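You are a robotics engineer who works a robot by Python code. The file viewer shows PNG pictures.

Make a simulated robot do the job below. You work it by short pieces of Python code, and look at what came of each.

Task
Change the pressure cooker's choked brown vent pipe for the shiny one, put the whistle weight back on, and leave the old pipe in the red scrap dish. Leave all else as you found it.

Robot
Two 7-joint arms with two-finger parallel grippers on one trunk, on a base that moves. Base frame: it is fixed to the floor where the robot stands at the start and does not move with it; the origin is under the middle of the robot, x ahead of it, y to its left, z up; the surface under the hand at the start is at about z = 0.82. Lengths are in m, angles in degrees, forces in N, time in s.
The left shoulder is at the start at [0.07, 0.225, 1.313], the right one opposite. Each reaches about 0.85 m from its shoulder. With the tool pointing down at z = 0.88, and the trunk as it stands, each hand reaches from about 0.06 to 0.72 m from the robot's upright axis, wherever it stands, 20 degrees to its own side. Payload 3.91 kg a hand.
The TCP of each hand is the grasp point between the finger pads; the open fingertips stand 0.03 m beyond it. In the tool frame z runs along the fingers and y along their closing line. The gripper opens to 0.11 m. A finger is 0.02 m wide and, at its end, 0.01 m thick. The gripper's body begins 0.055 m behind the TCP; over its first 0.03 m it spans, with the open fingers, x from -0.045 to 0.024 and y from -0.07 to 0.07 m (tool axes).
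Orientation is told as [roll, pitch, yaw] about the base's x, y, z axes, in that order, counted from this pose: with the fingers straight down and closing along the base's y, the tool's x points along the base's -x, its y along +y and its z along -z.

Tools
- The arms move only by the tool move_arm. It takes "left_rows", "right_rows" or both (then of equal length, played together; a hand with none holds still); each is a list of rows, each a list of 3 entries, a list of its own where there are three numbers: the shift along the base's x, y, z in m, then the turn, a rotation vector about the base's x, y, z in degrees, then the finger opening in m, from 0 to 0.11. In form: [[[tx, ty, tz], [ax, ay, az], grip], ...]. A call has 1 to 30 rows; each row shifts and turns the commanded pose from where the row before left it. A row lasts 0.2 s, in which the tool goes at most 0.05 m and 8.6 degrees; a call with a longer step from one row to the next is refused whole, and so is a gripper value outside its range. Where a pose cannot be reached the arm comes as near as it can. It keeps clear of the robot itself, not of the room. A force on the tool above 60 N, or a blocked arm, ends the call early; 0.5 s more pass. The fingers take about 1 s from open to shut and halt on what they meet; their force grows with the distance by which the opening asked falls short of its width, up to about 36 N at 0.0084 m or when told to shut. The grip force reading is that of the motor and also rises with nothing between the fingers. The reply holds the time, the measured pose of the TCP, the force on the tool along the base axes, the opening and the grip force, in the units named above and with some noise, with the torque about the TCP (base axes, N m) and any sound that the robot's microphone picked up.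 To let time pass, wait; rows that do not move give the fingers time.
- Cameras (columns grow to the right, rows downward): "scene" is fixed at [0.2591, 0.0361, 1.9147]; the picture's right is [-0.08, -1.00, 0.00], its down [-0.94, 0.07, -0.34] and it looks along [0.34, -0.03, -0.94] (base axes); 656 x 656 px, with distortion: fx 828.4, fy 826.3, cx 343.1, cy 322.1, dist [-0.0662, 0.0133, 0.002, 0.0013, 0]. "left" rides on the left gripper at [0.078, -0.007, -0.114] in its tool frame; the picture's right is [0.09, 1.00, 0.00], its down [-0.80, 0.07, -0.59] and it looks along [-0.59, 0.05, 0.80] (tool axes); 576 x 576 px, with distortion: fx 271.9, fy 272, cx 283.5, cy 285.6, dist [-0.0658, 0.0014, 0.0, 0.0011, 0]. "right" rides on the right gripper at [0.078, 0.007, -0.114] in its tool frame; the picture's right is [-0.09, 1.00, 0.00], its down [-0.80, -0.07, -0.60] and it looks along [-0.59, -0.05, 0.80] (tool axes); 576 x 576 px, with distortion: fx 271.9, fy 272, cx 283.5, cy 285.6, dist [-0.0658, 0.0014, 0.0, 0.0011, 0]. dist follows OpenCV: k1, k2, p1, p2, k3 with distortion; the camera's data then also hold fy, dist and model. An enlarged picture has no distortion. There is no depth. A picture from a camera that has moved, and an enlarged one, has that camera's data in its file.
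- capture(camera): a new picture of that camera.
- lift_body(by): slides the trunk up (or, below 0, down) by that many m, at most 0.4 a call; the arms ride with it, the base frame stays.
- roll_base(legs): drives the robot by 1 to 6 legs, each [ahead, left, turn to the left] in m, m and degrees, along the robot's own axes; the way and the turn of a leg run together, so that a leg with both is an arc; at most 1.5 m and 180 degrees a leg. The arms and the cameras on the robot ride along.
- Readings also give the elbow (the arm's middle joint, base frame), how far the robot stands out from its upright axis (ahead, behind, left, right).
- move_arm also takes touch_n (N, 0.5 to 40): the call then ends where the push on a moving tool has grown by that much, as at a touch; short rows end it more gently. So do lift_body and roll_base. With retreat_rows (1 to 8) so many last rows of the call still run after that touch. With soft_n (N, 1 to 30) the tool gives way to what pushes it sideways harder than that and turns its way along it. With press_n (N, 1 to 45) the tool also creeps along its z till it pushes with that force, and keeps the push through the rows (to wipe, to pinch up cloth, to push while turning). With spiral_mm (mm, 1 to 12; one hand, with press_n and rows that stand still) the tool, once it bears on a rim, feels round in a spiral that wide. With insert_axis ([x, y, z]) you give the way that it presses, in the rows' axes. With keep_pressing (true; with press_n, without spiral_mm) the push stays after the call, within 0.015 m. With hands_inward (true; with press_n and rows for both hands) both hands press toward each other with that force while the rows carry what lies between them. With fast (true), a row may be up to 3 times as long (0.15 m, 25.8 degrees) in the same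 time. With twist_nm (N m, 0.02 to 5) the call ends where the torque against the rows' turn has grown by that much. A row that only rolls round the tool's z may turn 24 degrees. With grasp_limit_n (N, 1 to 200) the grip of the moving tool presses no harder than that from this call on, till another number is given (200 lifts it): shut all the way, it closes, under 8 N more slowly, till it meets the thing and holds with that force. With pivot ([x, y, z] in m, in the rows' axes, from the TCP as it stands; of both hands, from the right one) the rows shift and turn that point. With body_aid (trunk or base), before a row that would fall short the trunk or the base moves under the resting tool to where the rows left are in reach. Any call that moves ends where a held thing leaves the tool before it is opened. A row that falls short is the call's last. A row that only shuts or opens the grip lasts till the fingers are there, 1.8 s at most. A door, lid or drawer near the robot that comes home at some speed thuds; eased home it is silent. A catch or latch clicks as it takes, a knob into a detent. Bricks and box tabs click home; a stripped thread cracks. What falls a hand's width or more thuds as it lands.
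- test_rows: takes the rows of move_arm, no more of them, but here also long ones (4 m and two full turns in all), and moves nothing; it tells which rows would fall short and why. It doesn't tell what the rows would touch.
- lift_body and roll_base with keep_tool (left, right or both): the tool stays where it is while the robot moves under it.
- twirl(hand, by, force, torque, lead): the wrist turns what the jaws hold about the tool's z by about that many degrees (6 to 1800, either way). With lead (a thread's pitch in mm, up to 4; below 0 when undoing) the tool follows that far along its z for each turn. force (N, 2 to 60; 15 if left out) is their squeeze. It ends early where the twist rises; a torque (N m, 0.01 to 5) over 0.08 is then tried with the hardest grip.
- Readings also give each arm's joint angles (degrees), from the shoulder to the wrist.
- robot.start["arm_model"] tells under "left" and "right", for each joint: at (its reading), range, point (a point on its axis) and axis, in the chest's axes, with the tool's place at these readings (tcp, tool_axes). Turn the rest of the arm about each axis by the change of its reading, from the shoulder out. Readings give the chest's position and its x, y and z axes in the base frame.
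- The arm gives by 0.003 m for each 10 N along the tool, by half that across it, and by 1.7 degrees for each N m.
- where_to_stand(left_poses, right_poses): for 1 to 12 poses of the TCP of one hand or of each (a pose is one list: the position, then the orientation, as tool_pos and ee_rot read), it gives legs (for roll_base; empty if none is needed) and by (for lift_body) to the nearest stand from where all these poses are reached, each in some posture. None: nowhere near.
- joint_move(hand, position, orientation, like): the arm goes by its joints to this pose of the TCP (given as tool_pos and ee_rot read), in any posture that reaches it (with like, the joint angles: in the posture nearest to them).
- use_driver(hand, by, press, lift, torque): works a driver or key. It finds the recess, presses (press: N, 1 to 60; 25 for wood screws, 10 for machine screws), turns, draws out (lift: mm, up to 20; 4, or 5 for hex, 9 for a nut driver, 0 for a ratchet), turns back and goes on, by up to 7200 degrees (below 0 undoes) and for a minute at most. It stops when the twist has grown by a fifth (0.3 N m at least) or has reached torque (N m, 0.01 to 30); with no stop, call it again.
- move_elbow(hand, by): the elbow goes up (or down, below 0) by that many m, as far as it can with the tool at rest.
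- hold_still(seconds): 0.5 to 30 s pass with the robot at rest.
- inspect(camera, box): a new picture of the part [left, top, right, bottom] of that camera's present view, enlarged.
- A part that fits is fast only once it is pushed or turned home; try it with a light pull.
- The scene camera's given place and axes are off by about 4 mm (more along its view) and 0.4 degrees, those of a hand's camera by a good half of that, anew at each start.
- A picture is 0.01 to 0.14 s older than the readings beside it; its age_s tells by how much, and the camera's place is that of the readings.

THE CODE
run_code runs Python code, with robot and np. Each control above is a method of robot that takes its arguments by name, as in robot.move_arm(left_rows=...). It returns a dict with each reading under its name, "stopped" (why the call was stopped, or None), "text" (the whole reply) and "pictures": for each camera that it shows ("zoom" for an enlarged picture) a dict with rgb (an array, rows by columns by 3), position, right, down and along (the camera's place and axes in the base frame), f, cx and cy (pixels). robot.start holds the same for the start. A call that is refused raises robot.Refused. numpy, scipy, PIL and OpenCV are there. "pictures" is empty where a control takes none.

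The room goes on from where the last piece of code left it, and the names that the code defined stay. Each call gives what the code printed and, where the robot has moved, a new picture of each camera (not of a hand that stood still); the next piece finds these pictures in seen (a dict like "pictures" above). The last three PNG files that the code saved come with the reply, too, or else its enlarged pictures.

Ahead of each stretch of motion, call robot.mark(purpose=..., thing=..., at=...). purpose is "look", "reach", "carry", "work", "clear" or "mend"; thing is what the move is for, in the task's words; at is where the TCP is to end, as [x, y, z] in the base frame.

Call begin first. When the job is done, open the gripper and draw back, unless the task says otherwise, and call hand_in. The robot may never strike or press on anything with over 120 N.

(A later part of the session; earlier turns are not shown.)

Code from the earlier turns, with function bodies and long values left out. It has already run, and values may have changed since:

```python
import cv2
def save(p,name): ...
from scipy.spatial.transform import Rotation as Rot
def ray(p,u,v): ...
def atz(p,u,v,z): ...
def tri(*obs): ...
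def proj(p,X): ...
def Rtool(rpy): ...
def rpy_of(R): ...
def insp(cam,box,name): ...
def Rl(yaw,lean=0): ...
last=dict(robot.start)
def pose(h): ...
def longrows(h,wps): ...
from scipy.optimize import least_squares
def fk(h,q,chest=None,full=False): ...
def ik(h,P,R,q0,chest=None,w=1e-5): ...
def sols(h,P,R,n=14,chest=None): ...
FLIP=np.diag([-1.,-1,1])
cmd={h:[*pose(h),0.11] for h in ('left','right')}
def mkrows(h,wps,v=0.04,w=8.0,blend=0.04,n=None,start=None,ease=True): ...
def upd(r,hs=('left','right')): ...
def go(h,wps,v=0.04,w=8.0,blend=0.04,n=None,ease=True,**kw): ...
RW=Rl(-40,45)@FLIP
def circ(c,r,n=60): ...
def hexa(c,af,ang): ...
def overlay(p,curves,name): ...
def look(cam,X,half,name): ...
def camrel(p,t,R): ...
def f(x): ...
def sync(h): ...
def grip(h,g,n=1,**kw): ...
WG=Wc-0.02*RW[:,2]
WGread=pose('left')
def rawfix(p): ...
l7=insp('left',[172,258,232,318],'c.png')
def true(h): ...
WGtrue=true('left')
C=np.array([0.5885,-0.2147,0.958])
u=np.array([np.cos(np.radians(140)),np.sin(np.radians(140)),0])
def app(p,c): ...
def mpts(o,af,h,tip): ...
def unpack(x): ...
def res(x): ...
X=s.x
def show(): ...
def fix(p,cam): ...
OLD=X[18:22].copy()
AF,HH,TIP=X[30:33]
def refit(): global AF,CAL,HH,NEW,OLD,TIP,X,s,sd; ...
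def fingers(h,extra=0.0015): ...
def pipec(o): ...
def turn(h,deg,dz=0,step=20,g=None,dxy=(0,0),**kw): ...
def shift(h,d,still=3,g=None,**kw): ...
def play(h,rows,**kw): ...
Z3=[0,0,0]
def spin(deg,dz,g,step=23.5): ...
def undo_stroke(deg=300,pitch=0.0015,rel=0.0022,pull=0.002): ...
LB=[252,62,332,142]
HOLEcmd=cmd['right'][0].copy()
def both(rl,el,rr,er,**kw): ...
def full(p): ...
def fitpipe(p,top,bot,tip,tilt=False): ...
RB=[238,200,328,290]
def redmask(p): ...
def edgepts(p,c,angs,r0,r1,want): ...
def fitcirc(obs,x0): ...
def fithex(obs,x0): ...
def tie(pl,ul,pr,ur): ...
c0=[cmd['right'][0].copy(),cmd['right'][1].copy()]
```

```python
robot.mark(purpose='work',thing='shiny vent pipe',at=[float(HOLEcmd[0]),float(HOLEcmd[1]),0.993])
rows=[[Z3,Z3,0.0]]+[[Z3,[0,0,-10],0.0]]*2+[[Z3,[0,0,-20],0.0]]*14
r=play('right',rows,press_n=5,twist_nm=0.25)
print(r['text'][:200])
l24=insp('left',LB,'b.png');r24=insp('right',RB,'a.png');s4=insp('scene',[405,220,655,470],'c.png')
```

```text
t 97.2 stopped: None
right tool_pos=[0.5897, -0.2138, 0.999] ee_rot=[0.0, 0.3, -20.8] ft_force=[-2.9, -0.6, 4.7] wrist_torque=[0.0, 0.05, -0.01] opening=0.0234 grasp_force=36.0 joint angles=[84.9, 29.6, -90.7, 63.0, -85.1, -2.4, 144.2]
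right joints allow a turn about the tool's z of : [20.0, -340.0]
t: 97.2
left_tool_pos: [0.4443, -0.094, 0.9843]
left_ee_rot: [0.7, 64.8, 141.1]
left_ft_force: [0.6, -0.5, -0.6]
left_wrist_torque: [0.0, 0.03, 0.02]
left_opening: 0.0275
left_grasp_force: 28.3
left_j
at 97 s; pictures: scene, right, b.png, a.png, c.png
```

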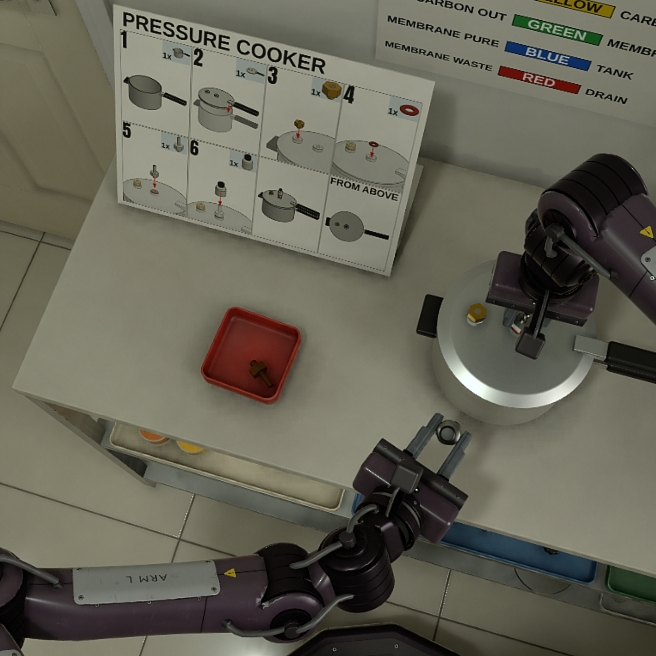

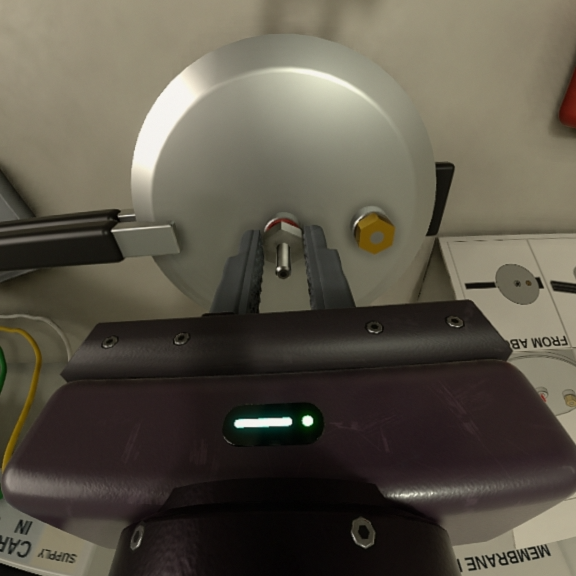

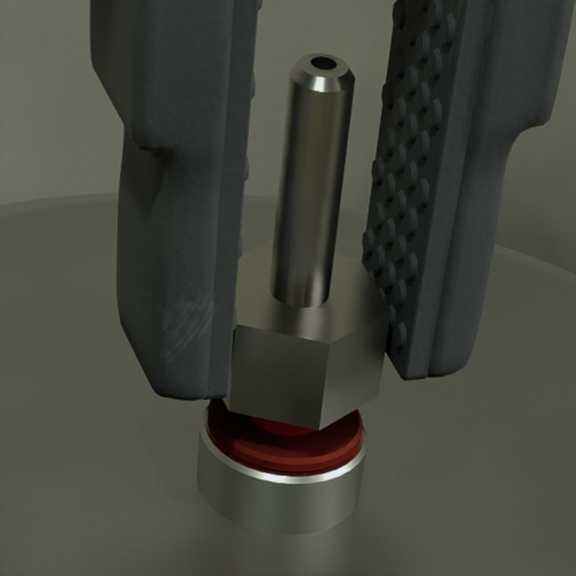

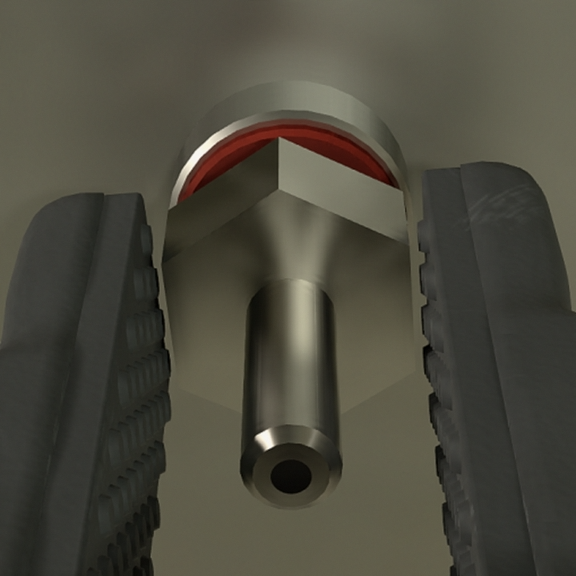

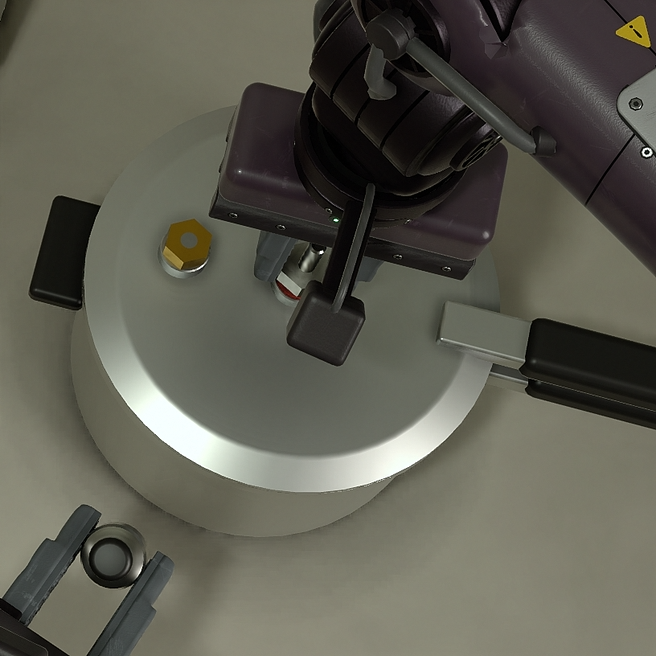

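```python
r=shift('right',[-0.0003,0,0.0024])
l25=insp('left',LB,'b.png');r25=insp('right',RB,'a.png')
```

```text
t 98.0 stopped: None
right tool_pos=[0.5898, -0.2138, 0.999] ee_rot=[0.0, 0.3, -20.9] ft_force=[-2.4, 1.4, -0.5] wrist_torque=[0.04, 0.04, 0.01] opening=0.0234 grasp_force=36.0 joint angles=[86.3, 29.7, -93.3, 63.8, -84.0, -0.5, 145.0]
left_mean force : [0.06, 0.24, -0.75]
right_mean force : [-2.09, 0.83, 0.11]
right joints allow a turn about the tool's z of : [20.0, -340.0]
at 98 s; pictures: scene, b.png, a.png
```

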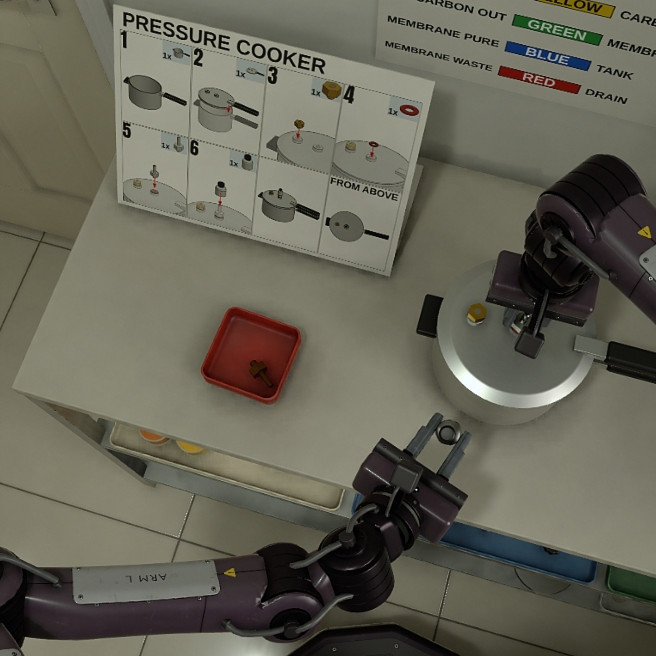

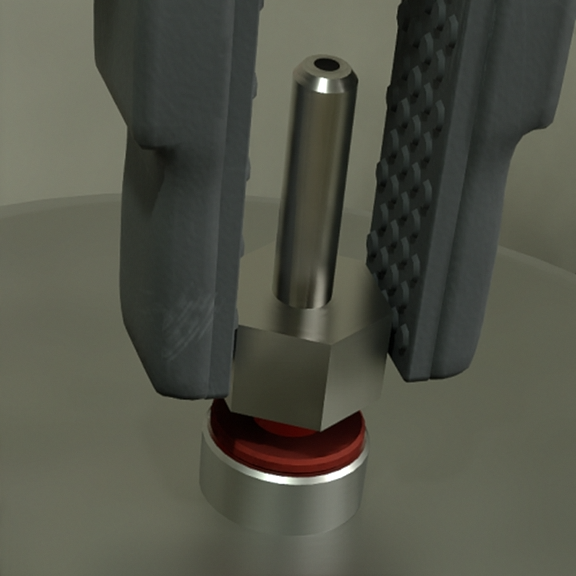

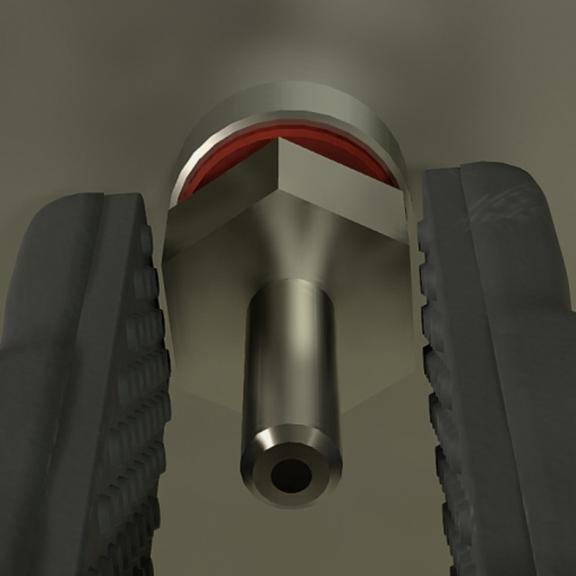

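```python
r=shift('right',[0,0,0.0012])
def do_stroke(deg=300,pitch=0.0015,pre=(0,0,0),tw=0.3):
    pre=np.array(pre,float)
    r=play('right',[[pre/2,Z3,0.034],[pre/2,Z3,0.034],[Z3,Z3,0.034]] if pre.any() else [[Z3,Z3,0.034]])
    if last['right_opening']<0.03: r=play('right',[[Z3,Z3,0.034]])
    if r['stopped'] or last['right_opening']<0.03: return None
    r=play('right',spin(deg,0,0.034)+[[Z3,Z3,0.0]])
    if r['stopped'] or last['right_grasp_force']<25: return None
    return play('right',spin(-deg,-pitch*deg/360,0.0),twist_nm=tw)
if r['right_mean force'][2]<-2:
    robot.mark(purpose='work',thing='shiny vent pipe',at=[float(HOLEcmd[0]),float(HOLEcmd[1]),0.997])
    r=do_stroke(pre=(-0.0003,0,-0.0012))
l25=insp('left',LB,'b.png');r25=insp('right',RB,'a.png')
```

```text
t 98.9 stopped: None
right tool_pos=[0.5898, -0.2139, 0.9991] ee_rot=[-0.1, 0.4, -20.9] ft_force=[-1.0, 2.4, -4.9] wrist_torque=[0.06, 0.02, -0.01] opening=0.0234 grasp_force=36.5 joint angles=[87.8, 29.8, -95.7, 64.6, -83.0, 1.3, 145.8]
left_mean force : [0.21, -0.13, -1.15]
right_mean force : [-2.3, 1.69, -4.84]
right joints allow a turn about the tool's z of : [20.0, -340.0]
t 100.3 stopped: None
right tool_pos=[0.59, -0.2139, 0.9994] ee_rot=[0.0, 0.3, -20.9] ft_force=[-0.4, 0.9, -0.6] wrist_torque=[0.02, 0.0, 0.0] opening=0.0345 grasp_force=0.0 joint angles=[89.3, 29.7, -98.4, 65.1, -81.8, 3.2, 146.6]
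right joints allow a turn about the tool's z of : [20.0, -340.0]
t 104.0 stopped: None
right tool_pos=[0.5899, -0.2136, 0.9993] ee_rot=[-0.2, 0.1, -80.8] ft_force=[0.7, 0.9, 0.5] wrist_torque=[0.01, -0.01, 0.0] opening=0.0237 grasp_force=36.0 joint angles=[104.7, 25.0, -128.2, 72.0, -63.1, 22.2, -141.4]
right joints allow a turn about the tool's z of : [320.0, -40.0]
t 107.0 stopped: None
right tool_pos=[0.5889, -0.2128, 0.9983] ee_rot=[-0.2, 0.2, -20.8] ft_force=[-1.1, -1.3, 0.6] wrist_torque=[-0.02, 0.02, 0.04] opening=0.0237 grasp_force=35.7 joint angles=[94.6, 28.6, -108.9, 67.3, -76.1, 9.9, 150.1]
right joints allow a turn about the tool's z of : [20.0, -340.0]
at 107 s; pictures: scene, b.png, a.png
```

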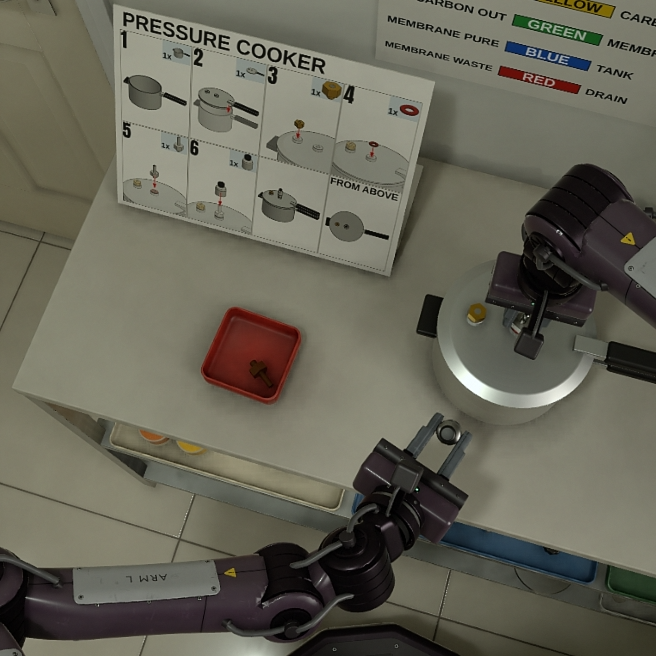

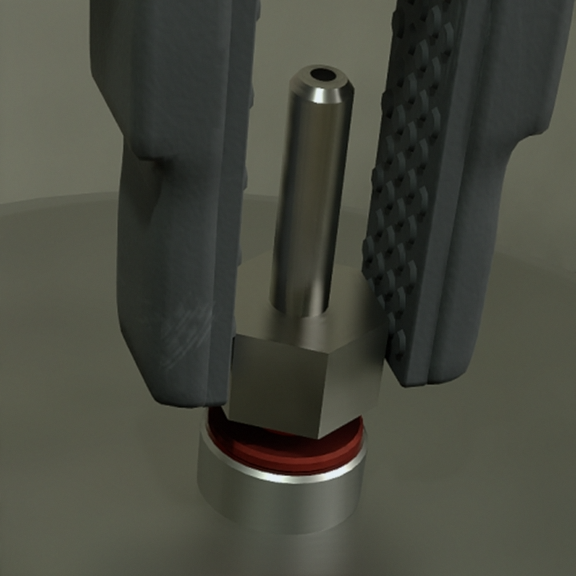

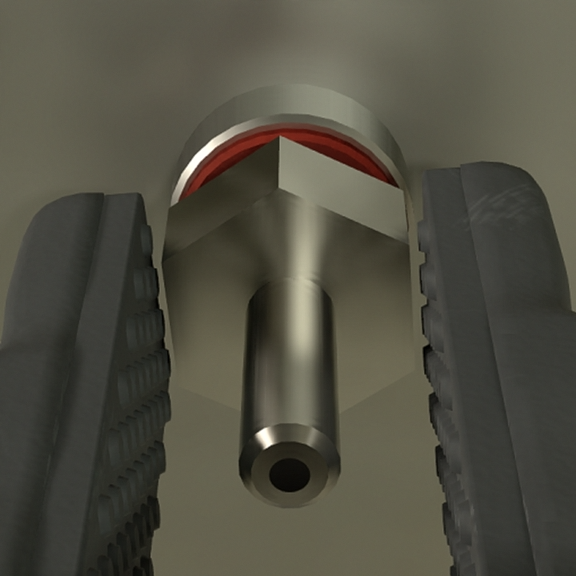

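```python
robot.mark(purpose='work',thing='shiny vent pipe',at=[float(HOLEcmd[0]),float(HOLEcmd[1]),0.995])
r=do_stroke(tw=0.15)
if r is not None and not r['stopped'] and np.linalg.norm(last['right_ft_force'])<7:
    r=do_stroke(tw=0.12)
l26=insp('left',LB,'b.png');r26=insp('right',RB,'a.png');s4=insp('scene',[405,220,655,470],'c.png')
```

```text
t 108.0 stopped: None
right tool_pos=[0.5894, -0.2123, 0.9985] ee_rot=[-0.2, 0.3, -20.8] ft_force=[0.2, -0.7, -0.4] wrist_torque=[0.02, 0.0, 0.0] opening=0.0344 grasp_force=0.2 joint angles=[94.6, 28.5, -108.9, 67.2, -76.2, 10.0, 150.0]
left_mean force : [-0.26, -0.05, -1.06]
right_mean force : [-0.67, -0.38, 0.16]
right joints allow a turn about the tool's z of : [20.0, -340.0]
t 111.7 stopped: None
right tool_pos=[0.5898, -0.2141, 0.9974] ee_rot=[-0.2, -0.1, -80.8] ft_force=[-1.6, 0.0, -0.1] wrist_torque=[0.0, 0.04, 0.0] opening=0.0236 grasp_force=36.3 joint angles=[104.0, 25.1, -127.0, 71.3, -64.2, 21.5, -142.3]
right joints allow a turn about the tool's z of : [320.0, -40.0]
t 114.8 stopped: None
right tool_pos=[0.5905, -0.2133, 0.9971] ee_rot=[-0.1, -0.2, -21.0] ft_force=[1.7, 0.9, 0.0] wrist_torque=[-0.02, -0.01, 0.05] opening=0.0236 grasp_force=36.3 joint angles=[93.8, 29.0, -107.8, 67.4, -76.2, 8.8, 150.1]
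right joints allow a turn about the tool's z of : [20.0, -340.0]
t 115.5 stopped: None
right tool_pos=[0.5887, -0.2136, 0.997] ee_rot=[-0.1, -0.2, -20.6] ft_force=[0.5, -1.0, -0.7] wrist_torque=[0.01, -0.02, 0.01] opening=0.0346 grasp_force=0.0 joint angles=[93.8, 29.0, -107.9, 67.5, -76.2, 8.8, 149.6]
left_mean force : [0.07, -0.04, -1.33]
right_mean force : [0.9, 0.69, 0.04]
right joints allow a turn about the tool's z of : [20.0, -340.0]
t 119.2 stopped: None
right tool_pos=[0.5881, -0.2153, 0.9963] ee_rot=[-0.2, -0.1, -80.6] ft_force=[0.5, 0.1, -0.4] wrist_torque=[0.03, -0.04, 0.04] opening=0.0234 grasp_force=35.7 joint angles=[105.4, 24.3, -130.3, 72.3, -61.4, 23.0, -140.5]
right joints allow a turn about the tool's z of : [320.0, -40.0]
t 122.3 stopped: None
right tool_pos=[0.5904, -0.2126, 0.9945] ee_rot=[0.0, -0.2, -21.2] ft_force=[2.1, 0.0, -0.5] wrist_torque=[0.03, -0.07, 0.04] opening=0.0234 grasp_force=36.3 joint angles=[95.6, 28.5, -111.7, 68.3, -73.7, 11.1, 151.6]
right joints allow a turn about the tool's z of : [20.0, -340.0]
at 122 s; pictures: scene, right, b.png, a.png, c.png
```

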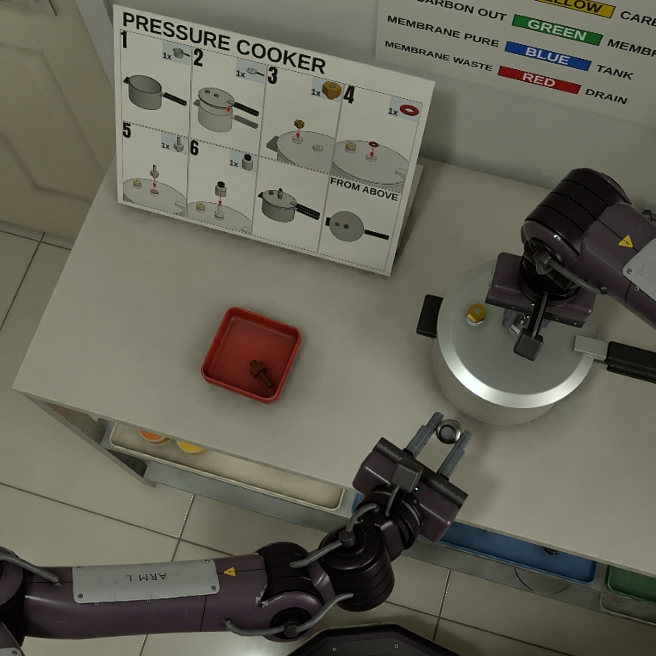

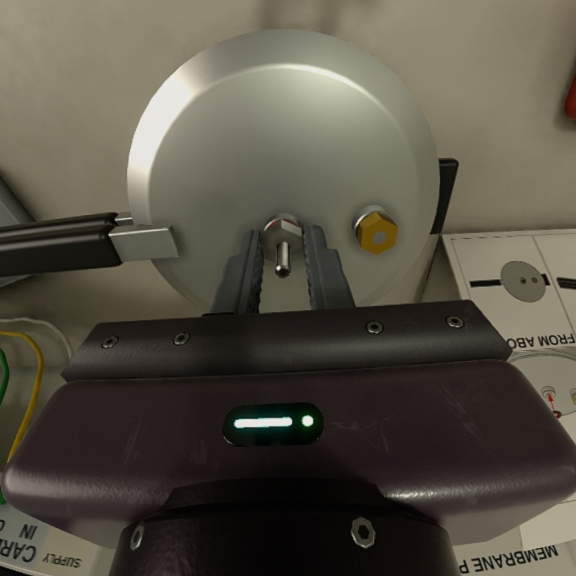

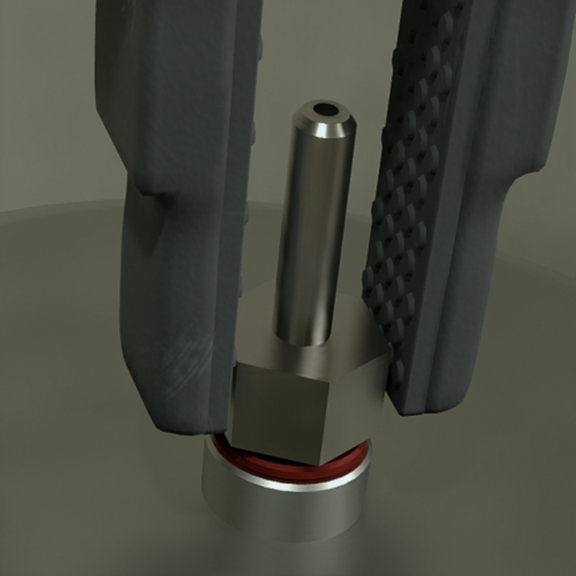

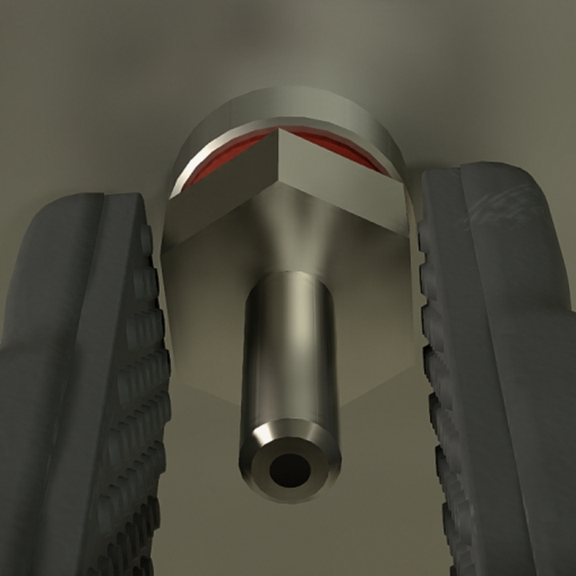

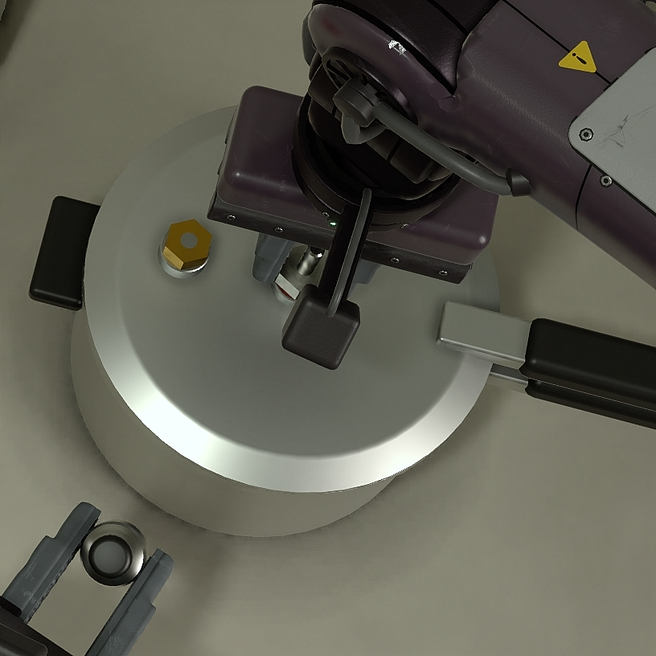

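```python
robot.mark(purpose='work',thing='shiny vent pipe',at=[float(HOLEcmd[0]),float(HOLEcmd[1]),0.9935])
r=play('right',[[Z3,Z3,0.034]])
if last['right_opening']>0.03:
    r=play('right',spin(300,0,0.034)+[[Z3,Z3,0.0]])
    if not r['stopped'] and last['right_grasp_force']>25:
        steps=[22]*6+[15,10,8,7]+[5]*20
        r=play('right',[[[0,0,-0.0015*d/360],[0,0,-d],0.0] for d in steps],twist_nm=0.22)
l27=insp('left',LB,'b.png');r27=insp('right',RB,'a.png');s4=insp('scene',[405,220,655,470],'c.png')
```

```text
t 123.0 stopped: None
right tool_pos=[0.5889, -0.2138, 0.9947] ee_rot=[0.0, -0.2, -20.6] ft_force=[-0.8, -0.5, -0.7] wrist_torque=[0.01, 0.03, 0.04] opening=0.0344 grasp_force=0.1 joint angles=[95.7, 28.5, -111.8, 68.3, -73.8, 11.3, 151.0]
left_mean force : [-0.02, 0.12, -1.32]
right_mean force : [0.47, -0.23, -0.1]
right joints allow a turn about the tool's z of : [20.0, -340.0]
t 126.7 stopped: None
right tool_pos=[0.5892, -0.2128, 0.9939] ee_rot=[-0.2, 0.1, -80.5] ft_force=[0.6, 0.6, -0.2] wrist_torque=[-0.01, 0.02, -0.01] opening=0.0234 grasp_force=35.2 joint angles=[104.4, 24.6, -128.8, 71.7, -62.3, 22.3, -141.3]
right joints allow a turn about the tool's z of : [320.0, -40.0]
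t 134.2 stopped: stopped in row 30 (right hand): the torque grew by the amount asked; the commanded pose is now the measured one
right tool_pos=[0.5896, -0.213, 0.9936] ee_rot=[0.3, 0.0, 8.5] ft_force=[1.1, 0.6, 0.3] wrist_torque=[0.01, -0.04, -0.06] opening=0.0205 grasp_force=35.7 joint angles=[95.7, 28.4, -112.0, 67.9, -73.7, 11.9, 121.9]
right joints allow a turn about the tool's z of : [50.0, -310.0]
stopped in row 30 (right hand) : the torque grew by the amount asked; the commanded pose is now the measured one
at 134 s; pictures: scene, right, b.png, a.png, c.png
```

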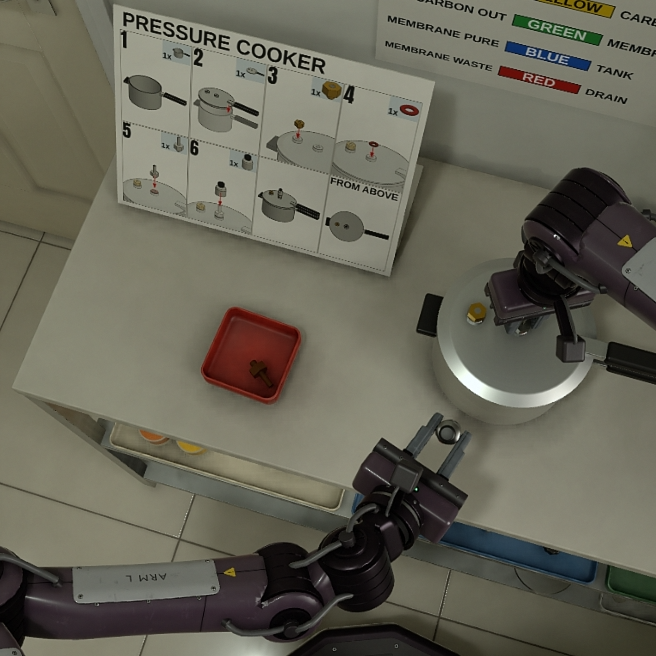

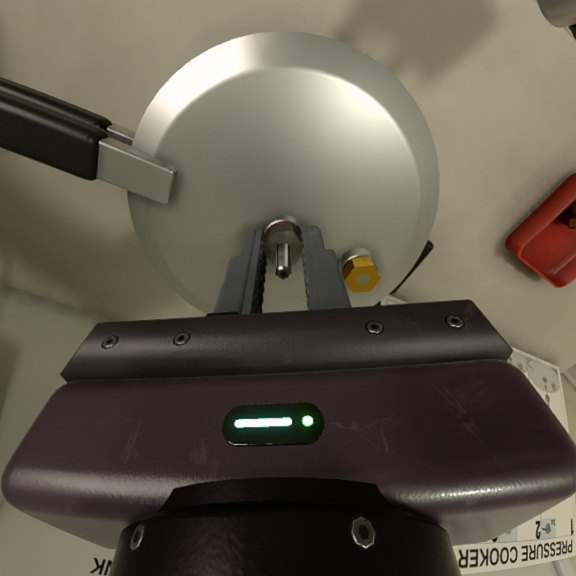

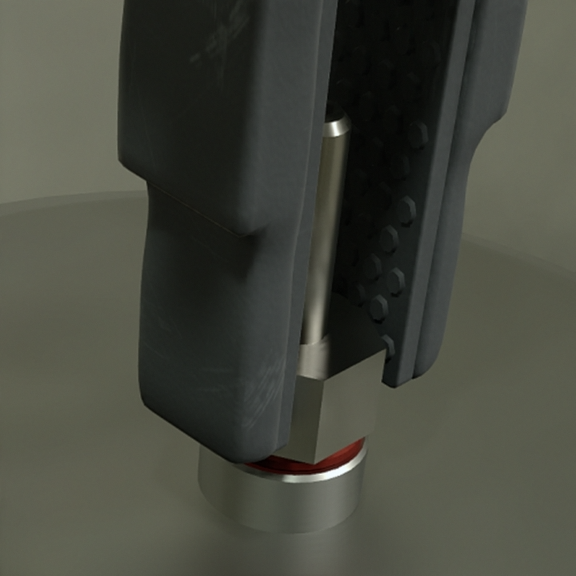

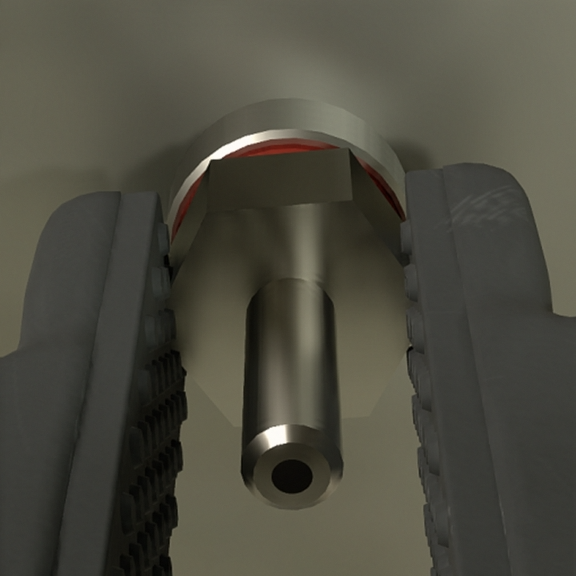

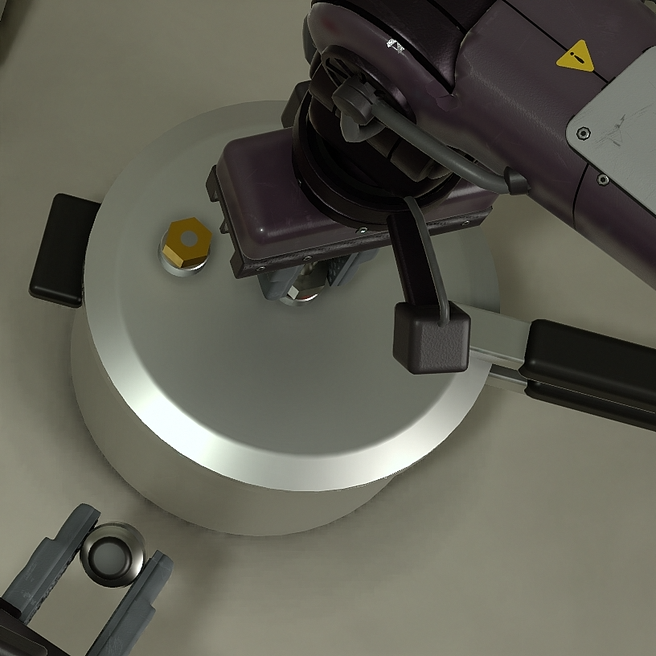

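```python
r=play('right',[[Z3,[0,0,-1.2],0.0]]*8,twist_nm=0.36)
l28=insp('left',LB,'b.png');r28=insp('right',RB,'a.png');s9=insp('scene',[405,220,655,470],'c.png')
```

```text
t 135.3 stopped: stopped in row 3 (right hand): the torque grew by the amount asked; the commanded pose is now the measured one
right tool_pos=[0.5893, -0.2131, 0.9936] ee_rot=[0.1, 0.1, 7.7] ft_force=[0.6, -0.6, -0.4] wrist_torque=[0.03, 0.02, 0.0] opening=0.0205 grasp_force=35.9 joint angles=[95.5, 28.5, -111.7, 67.9, -73.8, 11.7, 122.6]
right joints allow a turn about the tool's z of : [50.0, -310.0]
stopped in row 3 (right hand) : the torque grew by the amount asked; the commanded pose is now the measured one
at 135 s; pictures: scene, b.png, a.png, c.png
```

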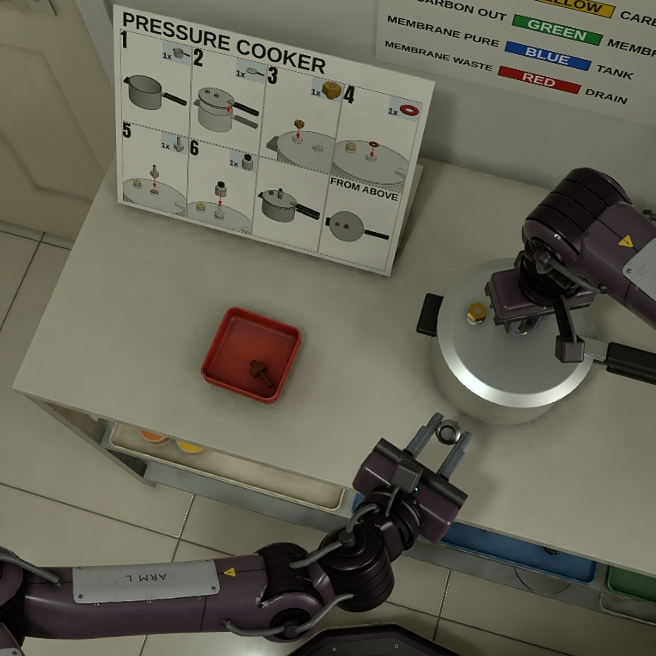

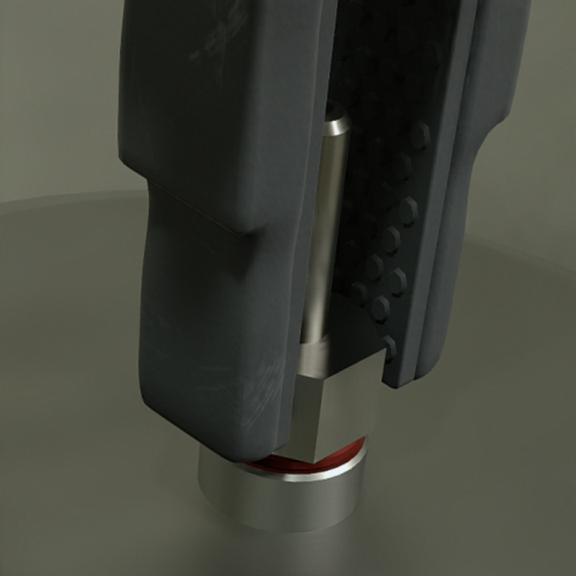

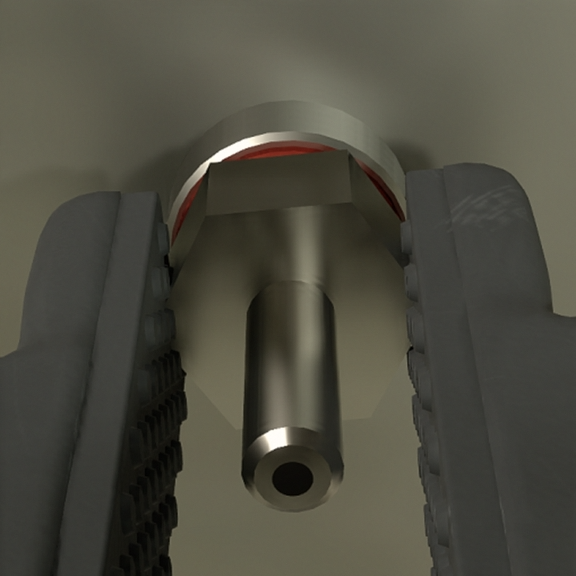

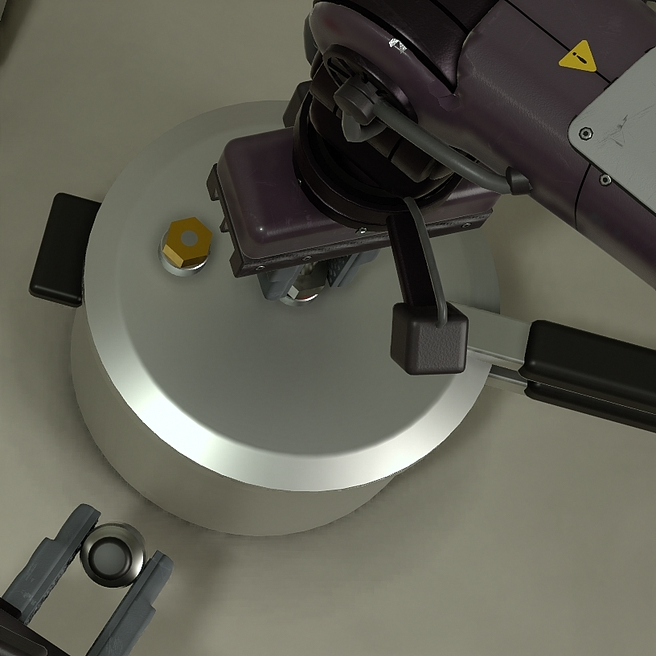

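```python
sync('right');p0=cmd['right'][0]
PR=np.array([0.52,-0.42,1.09])
robot.mark(purpose='clear',thing='shiny vent pipe',at=[float(x) for x in PR])
r=grip('right',0.04)
wr=[(p0+[0,0,0.075],None,0.04),(PR,Rl(-8),0.045)]
rr,er=mkrows('right',wr,v=0.03,blend=0.03)
WH=WG+[0.0003,0.0003,0.029]
mid2=C+0.085*u;mid2[2]=1.042
rl,el=mkrows('left',[(mid2,Rl(-40,50)@FLIP,0.0),(WH+0.012*u+[0,0,0.008],RW,0.0),(WH,RW,0.0)],v=0.025)
rl=[[Z3,Z3,0.0]]*7+rl
n=max(len(rl),len(rr));t=robot.test_rows(left_rows=rl+[[Z3,Z3,0.0]]*(n-len(rl)),right_rows=rr+[[Z3,Z3,0.045]]*(n-len(rr)))['text'];print(len(rr),len(rl),t)
if t.startswith('every') and last['right_opening']>0.035:
    robot.mark(purpose='carry',thing='whistle weight',at=[float(x) for x in WG])
    both(rl,el,rr,er)
    print(true('left')[0],rpy_of(true('left')[1]),WGtrue[0],WGread[0])
    l29=insp('left',[170,215,330,335],'a.png');r29=look('right',OLD[:3]+[0,0,0.025],50,'b.png');l30=insp('left',[180,258,240,318],'c.png')
```

```text
t 136.0 stopped: None
right tool_pos=[0.5893, -0.2131, 0.9936] ee_rot=[0.2, 0.2, 7.7] ft_force=[0.3, -0.1, -0.7] wrist_torque=[0.0, -0.04, 0.0] opening=0.0404 grasp_force=0.1 joint angles=[95.5, 28.4, -111.7, 67.7, -73.9, 11.8, 122.5]
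left_mean force : [-0.15, -0.32, -0.86]
right_mean force : [0.33, 0.27, 0.06]
right joints allow a turn about the tool's z of : [50.0, -310.0]
12 17 every row is in reach
t 139.8 stopped: None
left tool_pos=[0.5781, -0.2012, 1.0281] ee_rot=[0.4, 44.7, 140.9] ft_force=[0.2, -0.3, -0.6] wrist_torque=[0.0, 0.01, -0.01] opening=0.0275 grasp_force=28.9 joint angles=[62.2, -0.2, -72.3, 72.1, -41.9, -42.6, -94.9]
right tool_pos=[0.5205, -0.4203, 1.0904] ee_rot=[0.3, 0.0, -8.1] ft_force=[1.0, -0.5, 0.3] wrist_torque=[-0.03, -0.01, 0.01] opening=0.0438 grasp_force=0.1 joint angles=[119.3, 56.7, -126.7, 81.0, -80.7, 17.2, 118.8]
left joints allow a turn about the tool's z of : [140.0, -100.0]
right joints allow a turn about the tool's z of : [50.0, -290.0]
[ 0.5772 -0.202   1.0294] [  0.4279  44.6167 140.9489] [ 0.577  -0.2043  1.0026] [ 0.5768 -0.2049  1.0031]
at 140 s; pictures: scene, right, left, a.png, b.png, c.png
```

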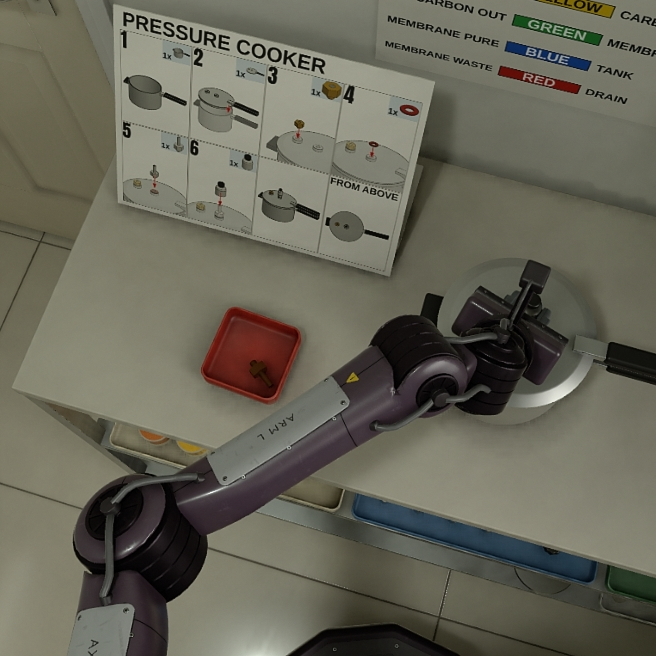

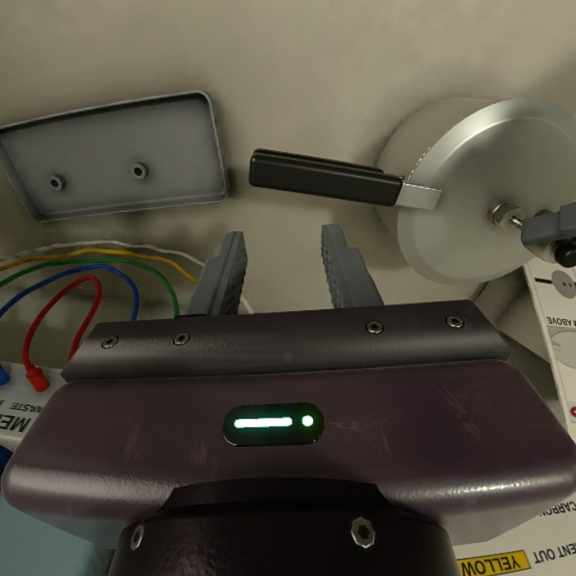

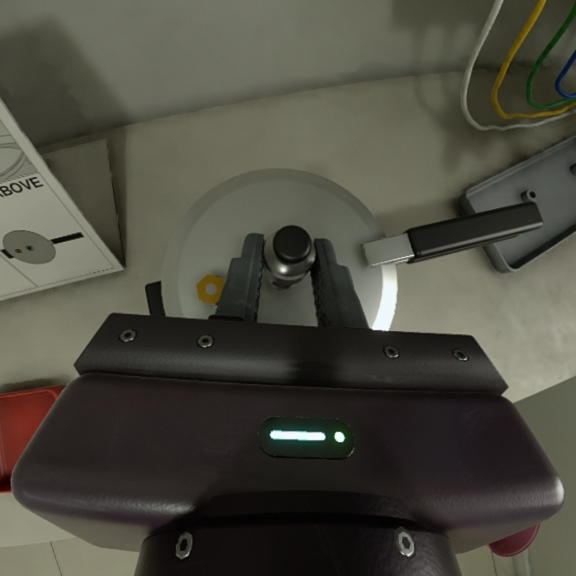

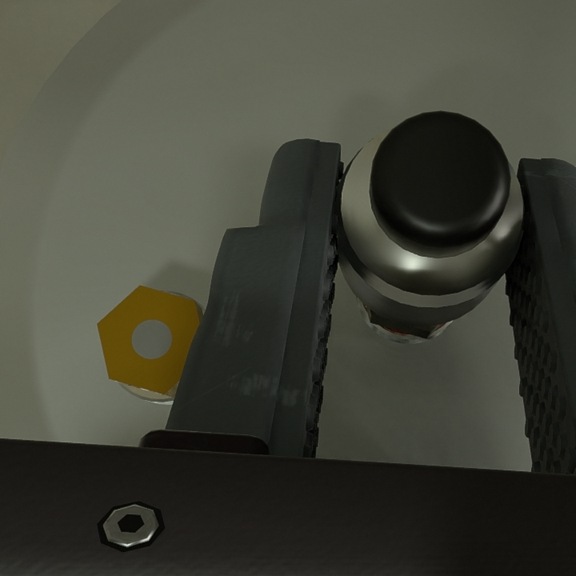

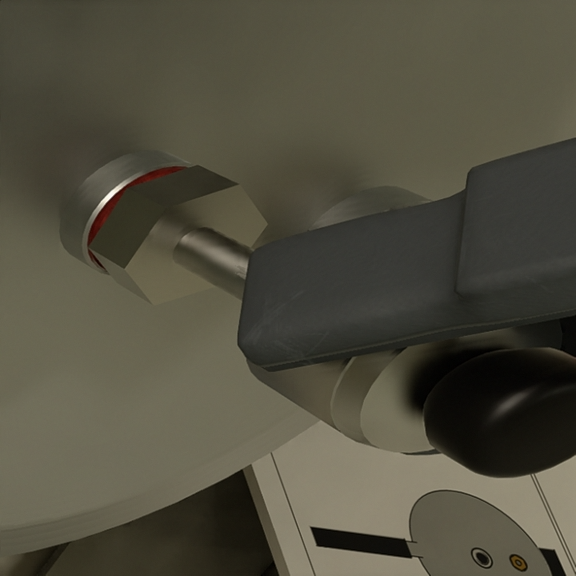

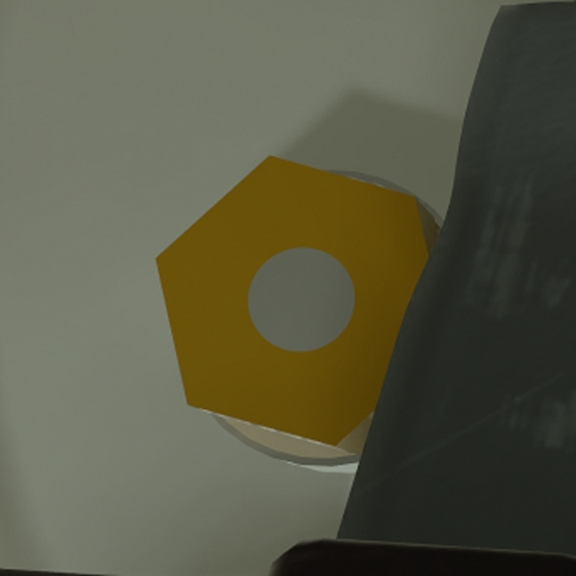

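```python
l31=insp('left',[256,222,326,292],'a.png');r30=insp('right',[516,215,576,275],'b.png')
print(atz(l30,301,299,X[28]),atz(fix(l7,'left'),273,278,X[28]),X[26:29],OLD)
```

```text
[ 0.6093 -0.1616  0.9706] [ 0.6084 -0.1614  0.9706] [ 0.6083 -0.1615  0.9706] [ 0.5887 -0.2132  0.9737  9.1873]
at 140 s; pictures: a.png, b.png
```

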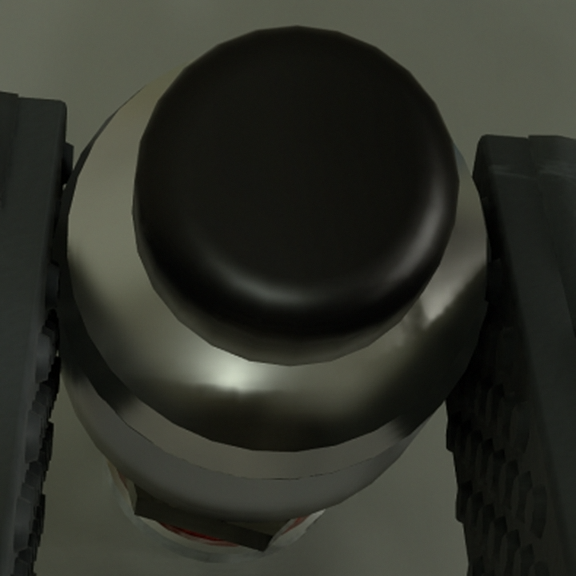

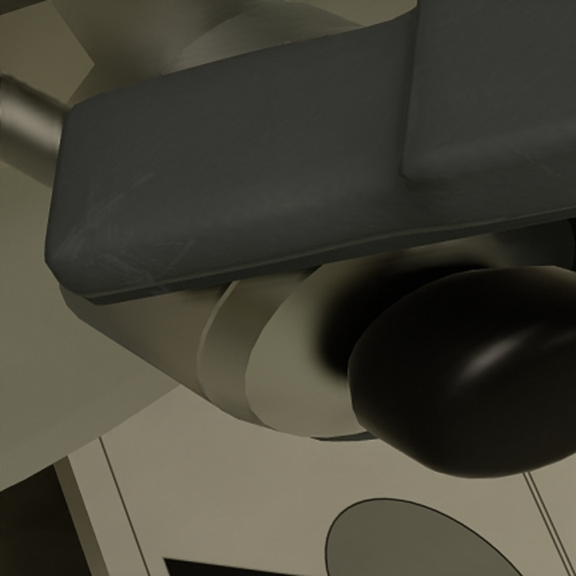

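```python
WO=[(l31,0,[(68,240),(76,305),(100,357),(140,402),(190,433),(245,449),(300,451),(355,437),(405,408),(447,372),(477,315),(488,250),(125,105),(88,160)]),
(r30,0,[(322,266),(280,305),(253,348),(245,390),(258,420),(300,436)]),
(l31,1,[(62,335),(90,390),(135,432),(185,464),(240,478),(295,479),(350,467),(398,443)]),(r30,1,[(232,283),(208,320),(198,365),(208,397)]),
(l31,2,[(105,455),(140,490),(195,514),(250,521),(305,514),(350,495)])]
HO=[(l31,'bot',[(133,514),(266,551)]),(r29,'bot',[(89,250),(124,189),(196,166)]),(r29,'top',[(124,268),(162,209),(238,183),(268,224),(154,305)])]
VO=[(269,155),(415,196),(337,445),(188,404),(156,258)]
dV=X[26:29]-X[18:21]
def f(x):
    def cam(p):
        if p['cam']=='left': return p
        q=dict(p);q['position']=p['position']+x[11:14];return q
    out=[]
    for p,k,pts in WO:
        for q in pts: out.append((np.linalg.norm(atz(cam(p),*q,x[2+k])[:2]-x[:2])-x[5+min(k,1)])/0.00015)
    M=mpts(x[7:11],AF,HH,TIP)
    for p,k,pts in HO:
        uv=proj(cam(p),M[k])
        for q in pts: d=uv-q;out+=list(d[np.argmin((d**2).sum(1))]/1.5)
    V=x[7:10]+Rot.from_euler('z',-0.25,degrees=True).apply(dV);uv=proj(l30,np.r_[hexa(V,X[33],x[10])[:6],[V]])
    for q in VO+[(301,299)]: d=uv-q;out+=list(d[np.argmin((d**2).sum(1))]/4)
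    return out+list(x[11:14]/0.002)
s2_=least_squares(f,[0.589,-0.213,1.028,1.0235,1.004,0.0136,0.0145,0.589,-0.213,0.973,9,0,0,0],x_scale=[1e-3]*10+[1]+[1e-3]*3);y=s2_.x
print(y,np.std(s2_.fun));print('weight - pipe',y[:2]-y[7:9],'bottom over tip',y[4]-y[9]-TIP)
wc=[circ([y[0],y[1],y[2+k]],y[5+min(k,1)]) for k in range(3)]
q=dict(r29);q['position']=r29['position']+y[11:14]
overlay(l31,wc+pipec(y[7:11]),'a.png');overlay(q,wc+pipec(y[7:11]),'b.png')
l7f=fix(l7,'left');print('via valve',(l30['t']+l30['R']@[0,0,0.025]-atz(l30,301,299,X[28]))-(l7f['t']+l7f['R']@[0,0,0.025]-atz(l7f,273,278,X[28])))
```

```text
[ 0.5889 -0.2112  1.0289  1.0244  1.0064  0.0136  0.0147  0.5894 -0.2132
  0.9728  9.3079  0.0001  0.0007 -0.0016] 0.7029062535981667
weight - pipe [-0.0005  0.002 ] bottom over tip 0.00819070295421287
via valve [-0.0006  0.0025  0.0268]
at 140 s; pictures: a.png, b.png
```

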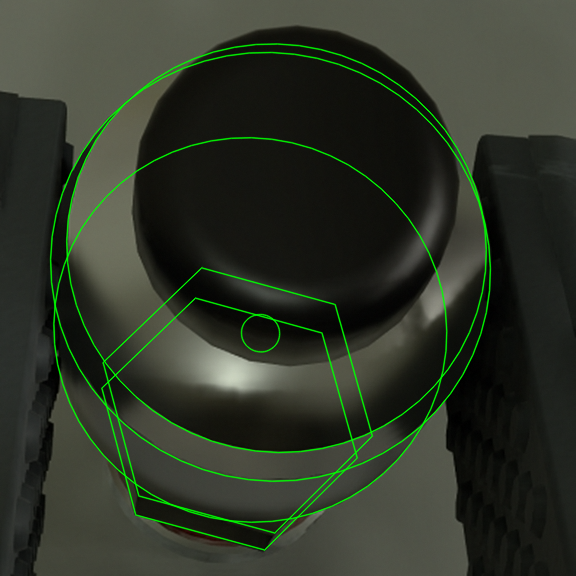

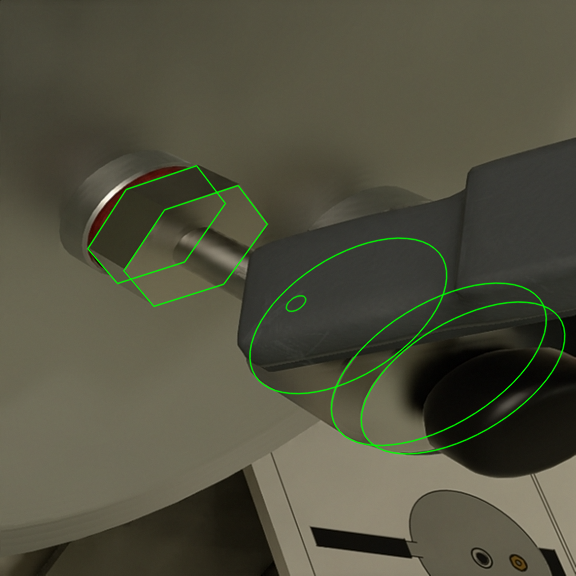

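```python
def valve_uv(p):
    a=cv2.GaussianBlur(p['rgb'].astype(np.float32),(0,0),1.2);m=(a[...,0]>2.2*a[...,2]).astype(np.uint8)
    n,lab,stt,cen=cv2.connectedComponentsWithStats(1-m)
    c=[(cen[i],stt[i,4]) for i in range(1,n) if 6000<stt[i,4]<16000];return c[0][0]
V0=atz(l30,*valve_uv(l30),X[28]);Wt=l30['R'].T@(np.array([y[0],y[1],y[4]])-l30['t']);print(valve_uv(l30),Wt)
def woff():
    p=insp('left',[176,258,236,318],'c.png');V=atz(p,*valve_uv(p),X[28])
    return p['t']+p['R']@Wt-(y[7:10]+[0,0,TIP]+V-V0)
robot.mark(purpose='carry',thing='whistle weight',at=[float(x) for x in WG])
play('left',[[[0.00025,-0.0011,-0.003],Z3,0.0],[[0.00025,-0.001,-0.0025],Z3,0.0]])
print(woff())
```

```text
[300.8731 299.1646] [-0.0055 -0.0004  0.0268]
t 140.8 stopped: None
left tool_pos=[0.5774, -0.2052, 1.0236] ee_rot=[0.2, 44.6, 140.8] ft_force=[0.2, -0.3, -1.1] wrist_torque=[0.0, -0.01, 0.0] opening=0.0275 grasp_force=27.4 joint angles=[62.2, -0.7, -72.9, 71.2, -40.9, -42.3, -95.4]
left joints allow a turn about the tool's z of : [140.0, -100.0]
[ 0.0001 -0.001   0.0029]
at 141 s; pictures: scene, left, c.png
```

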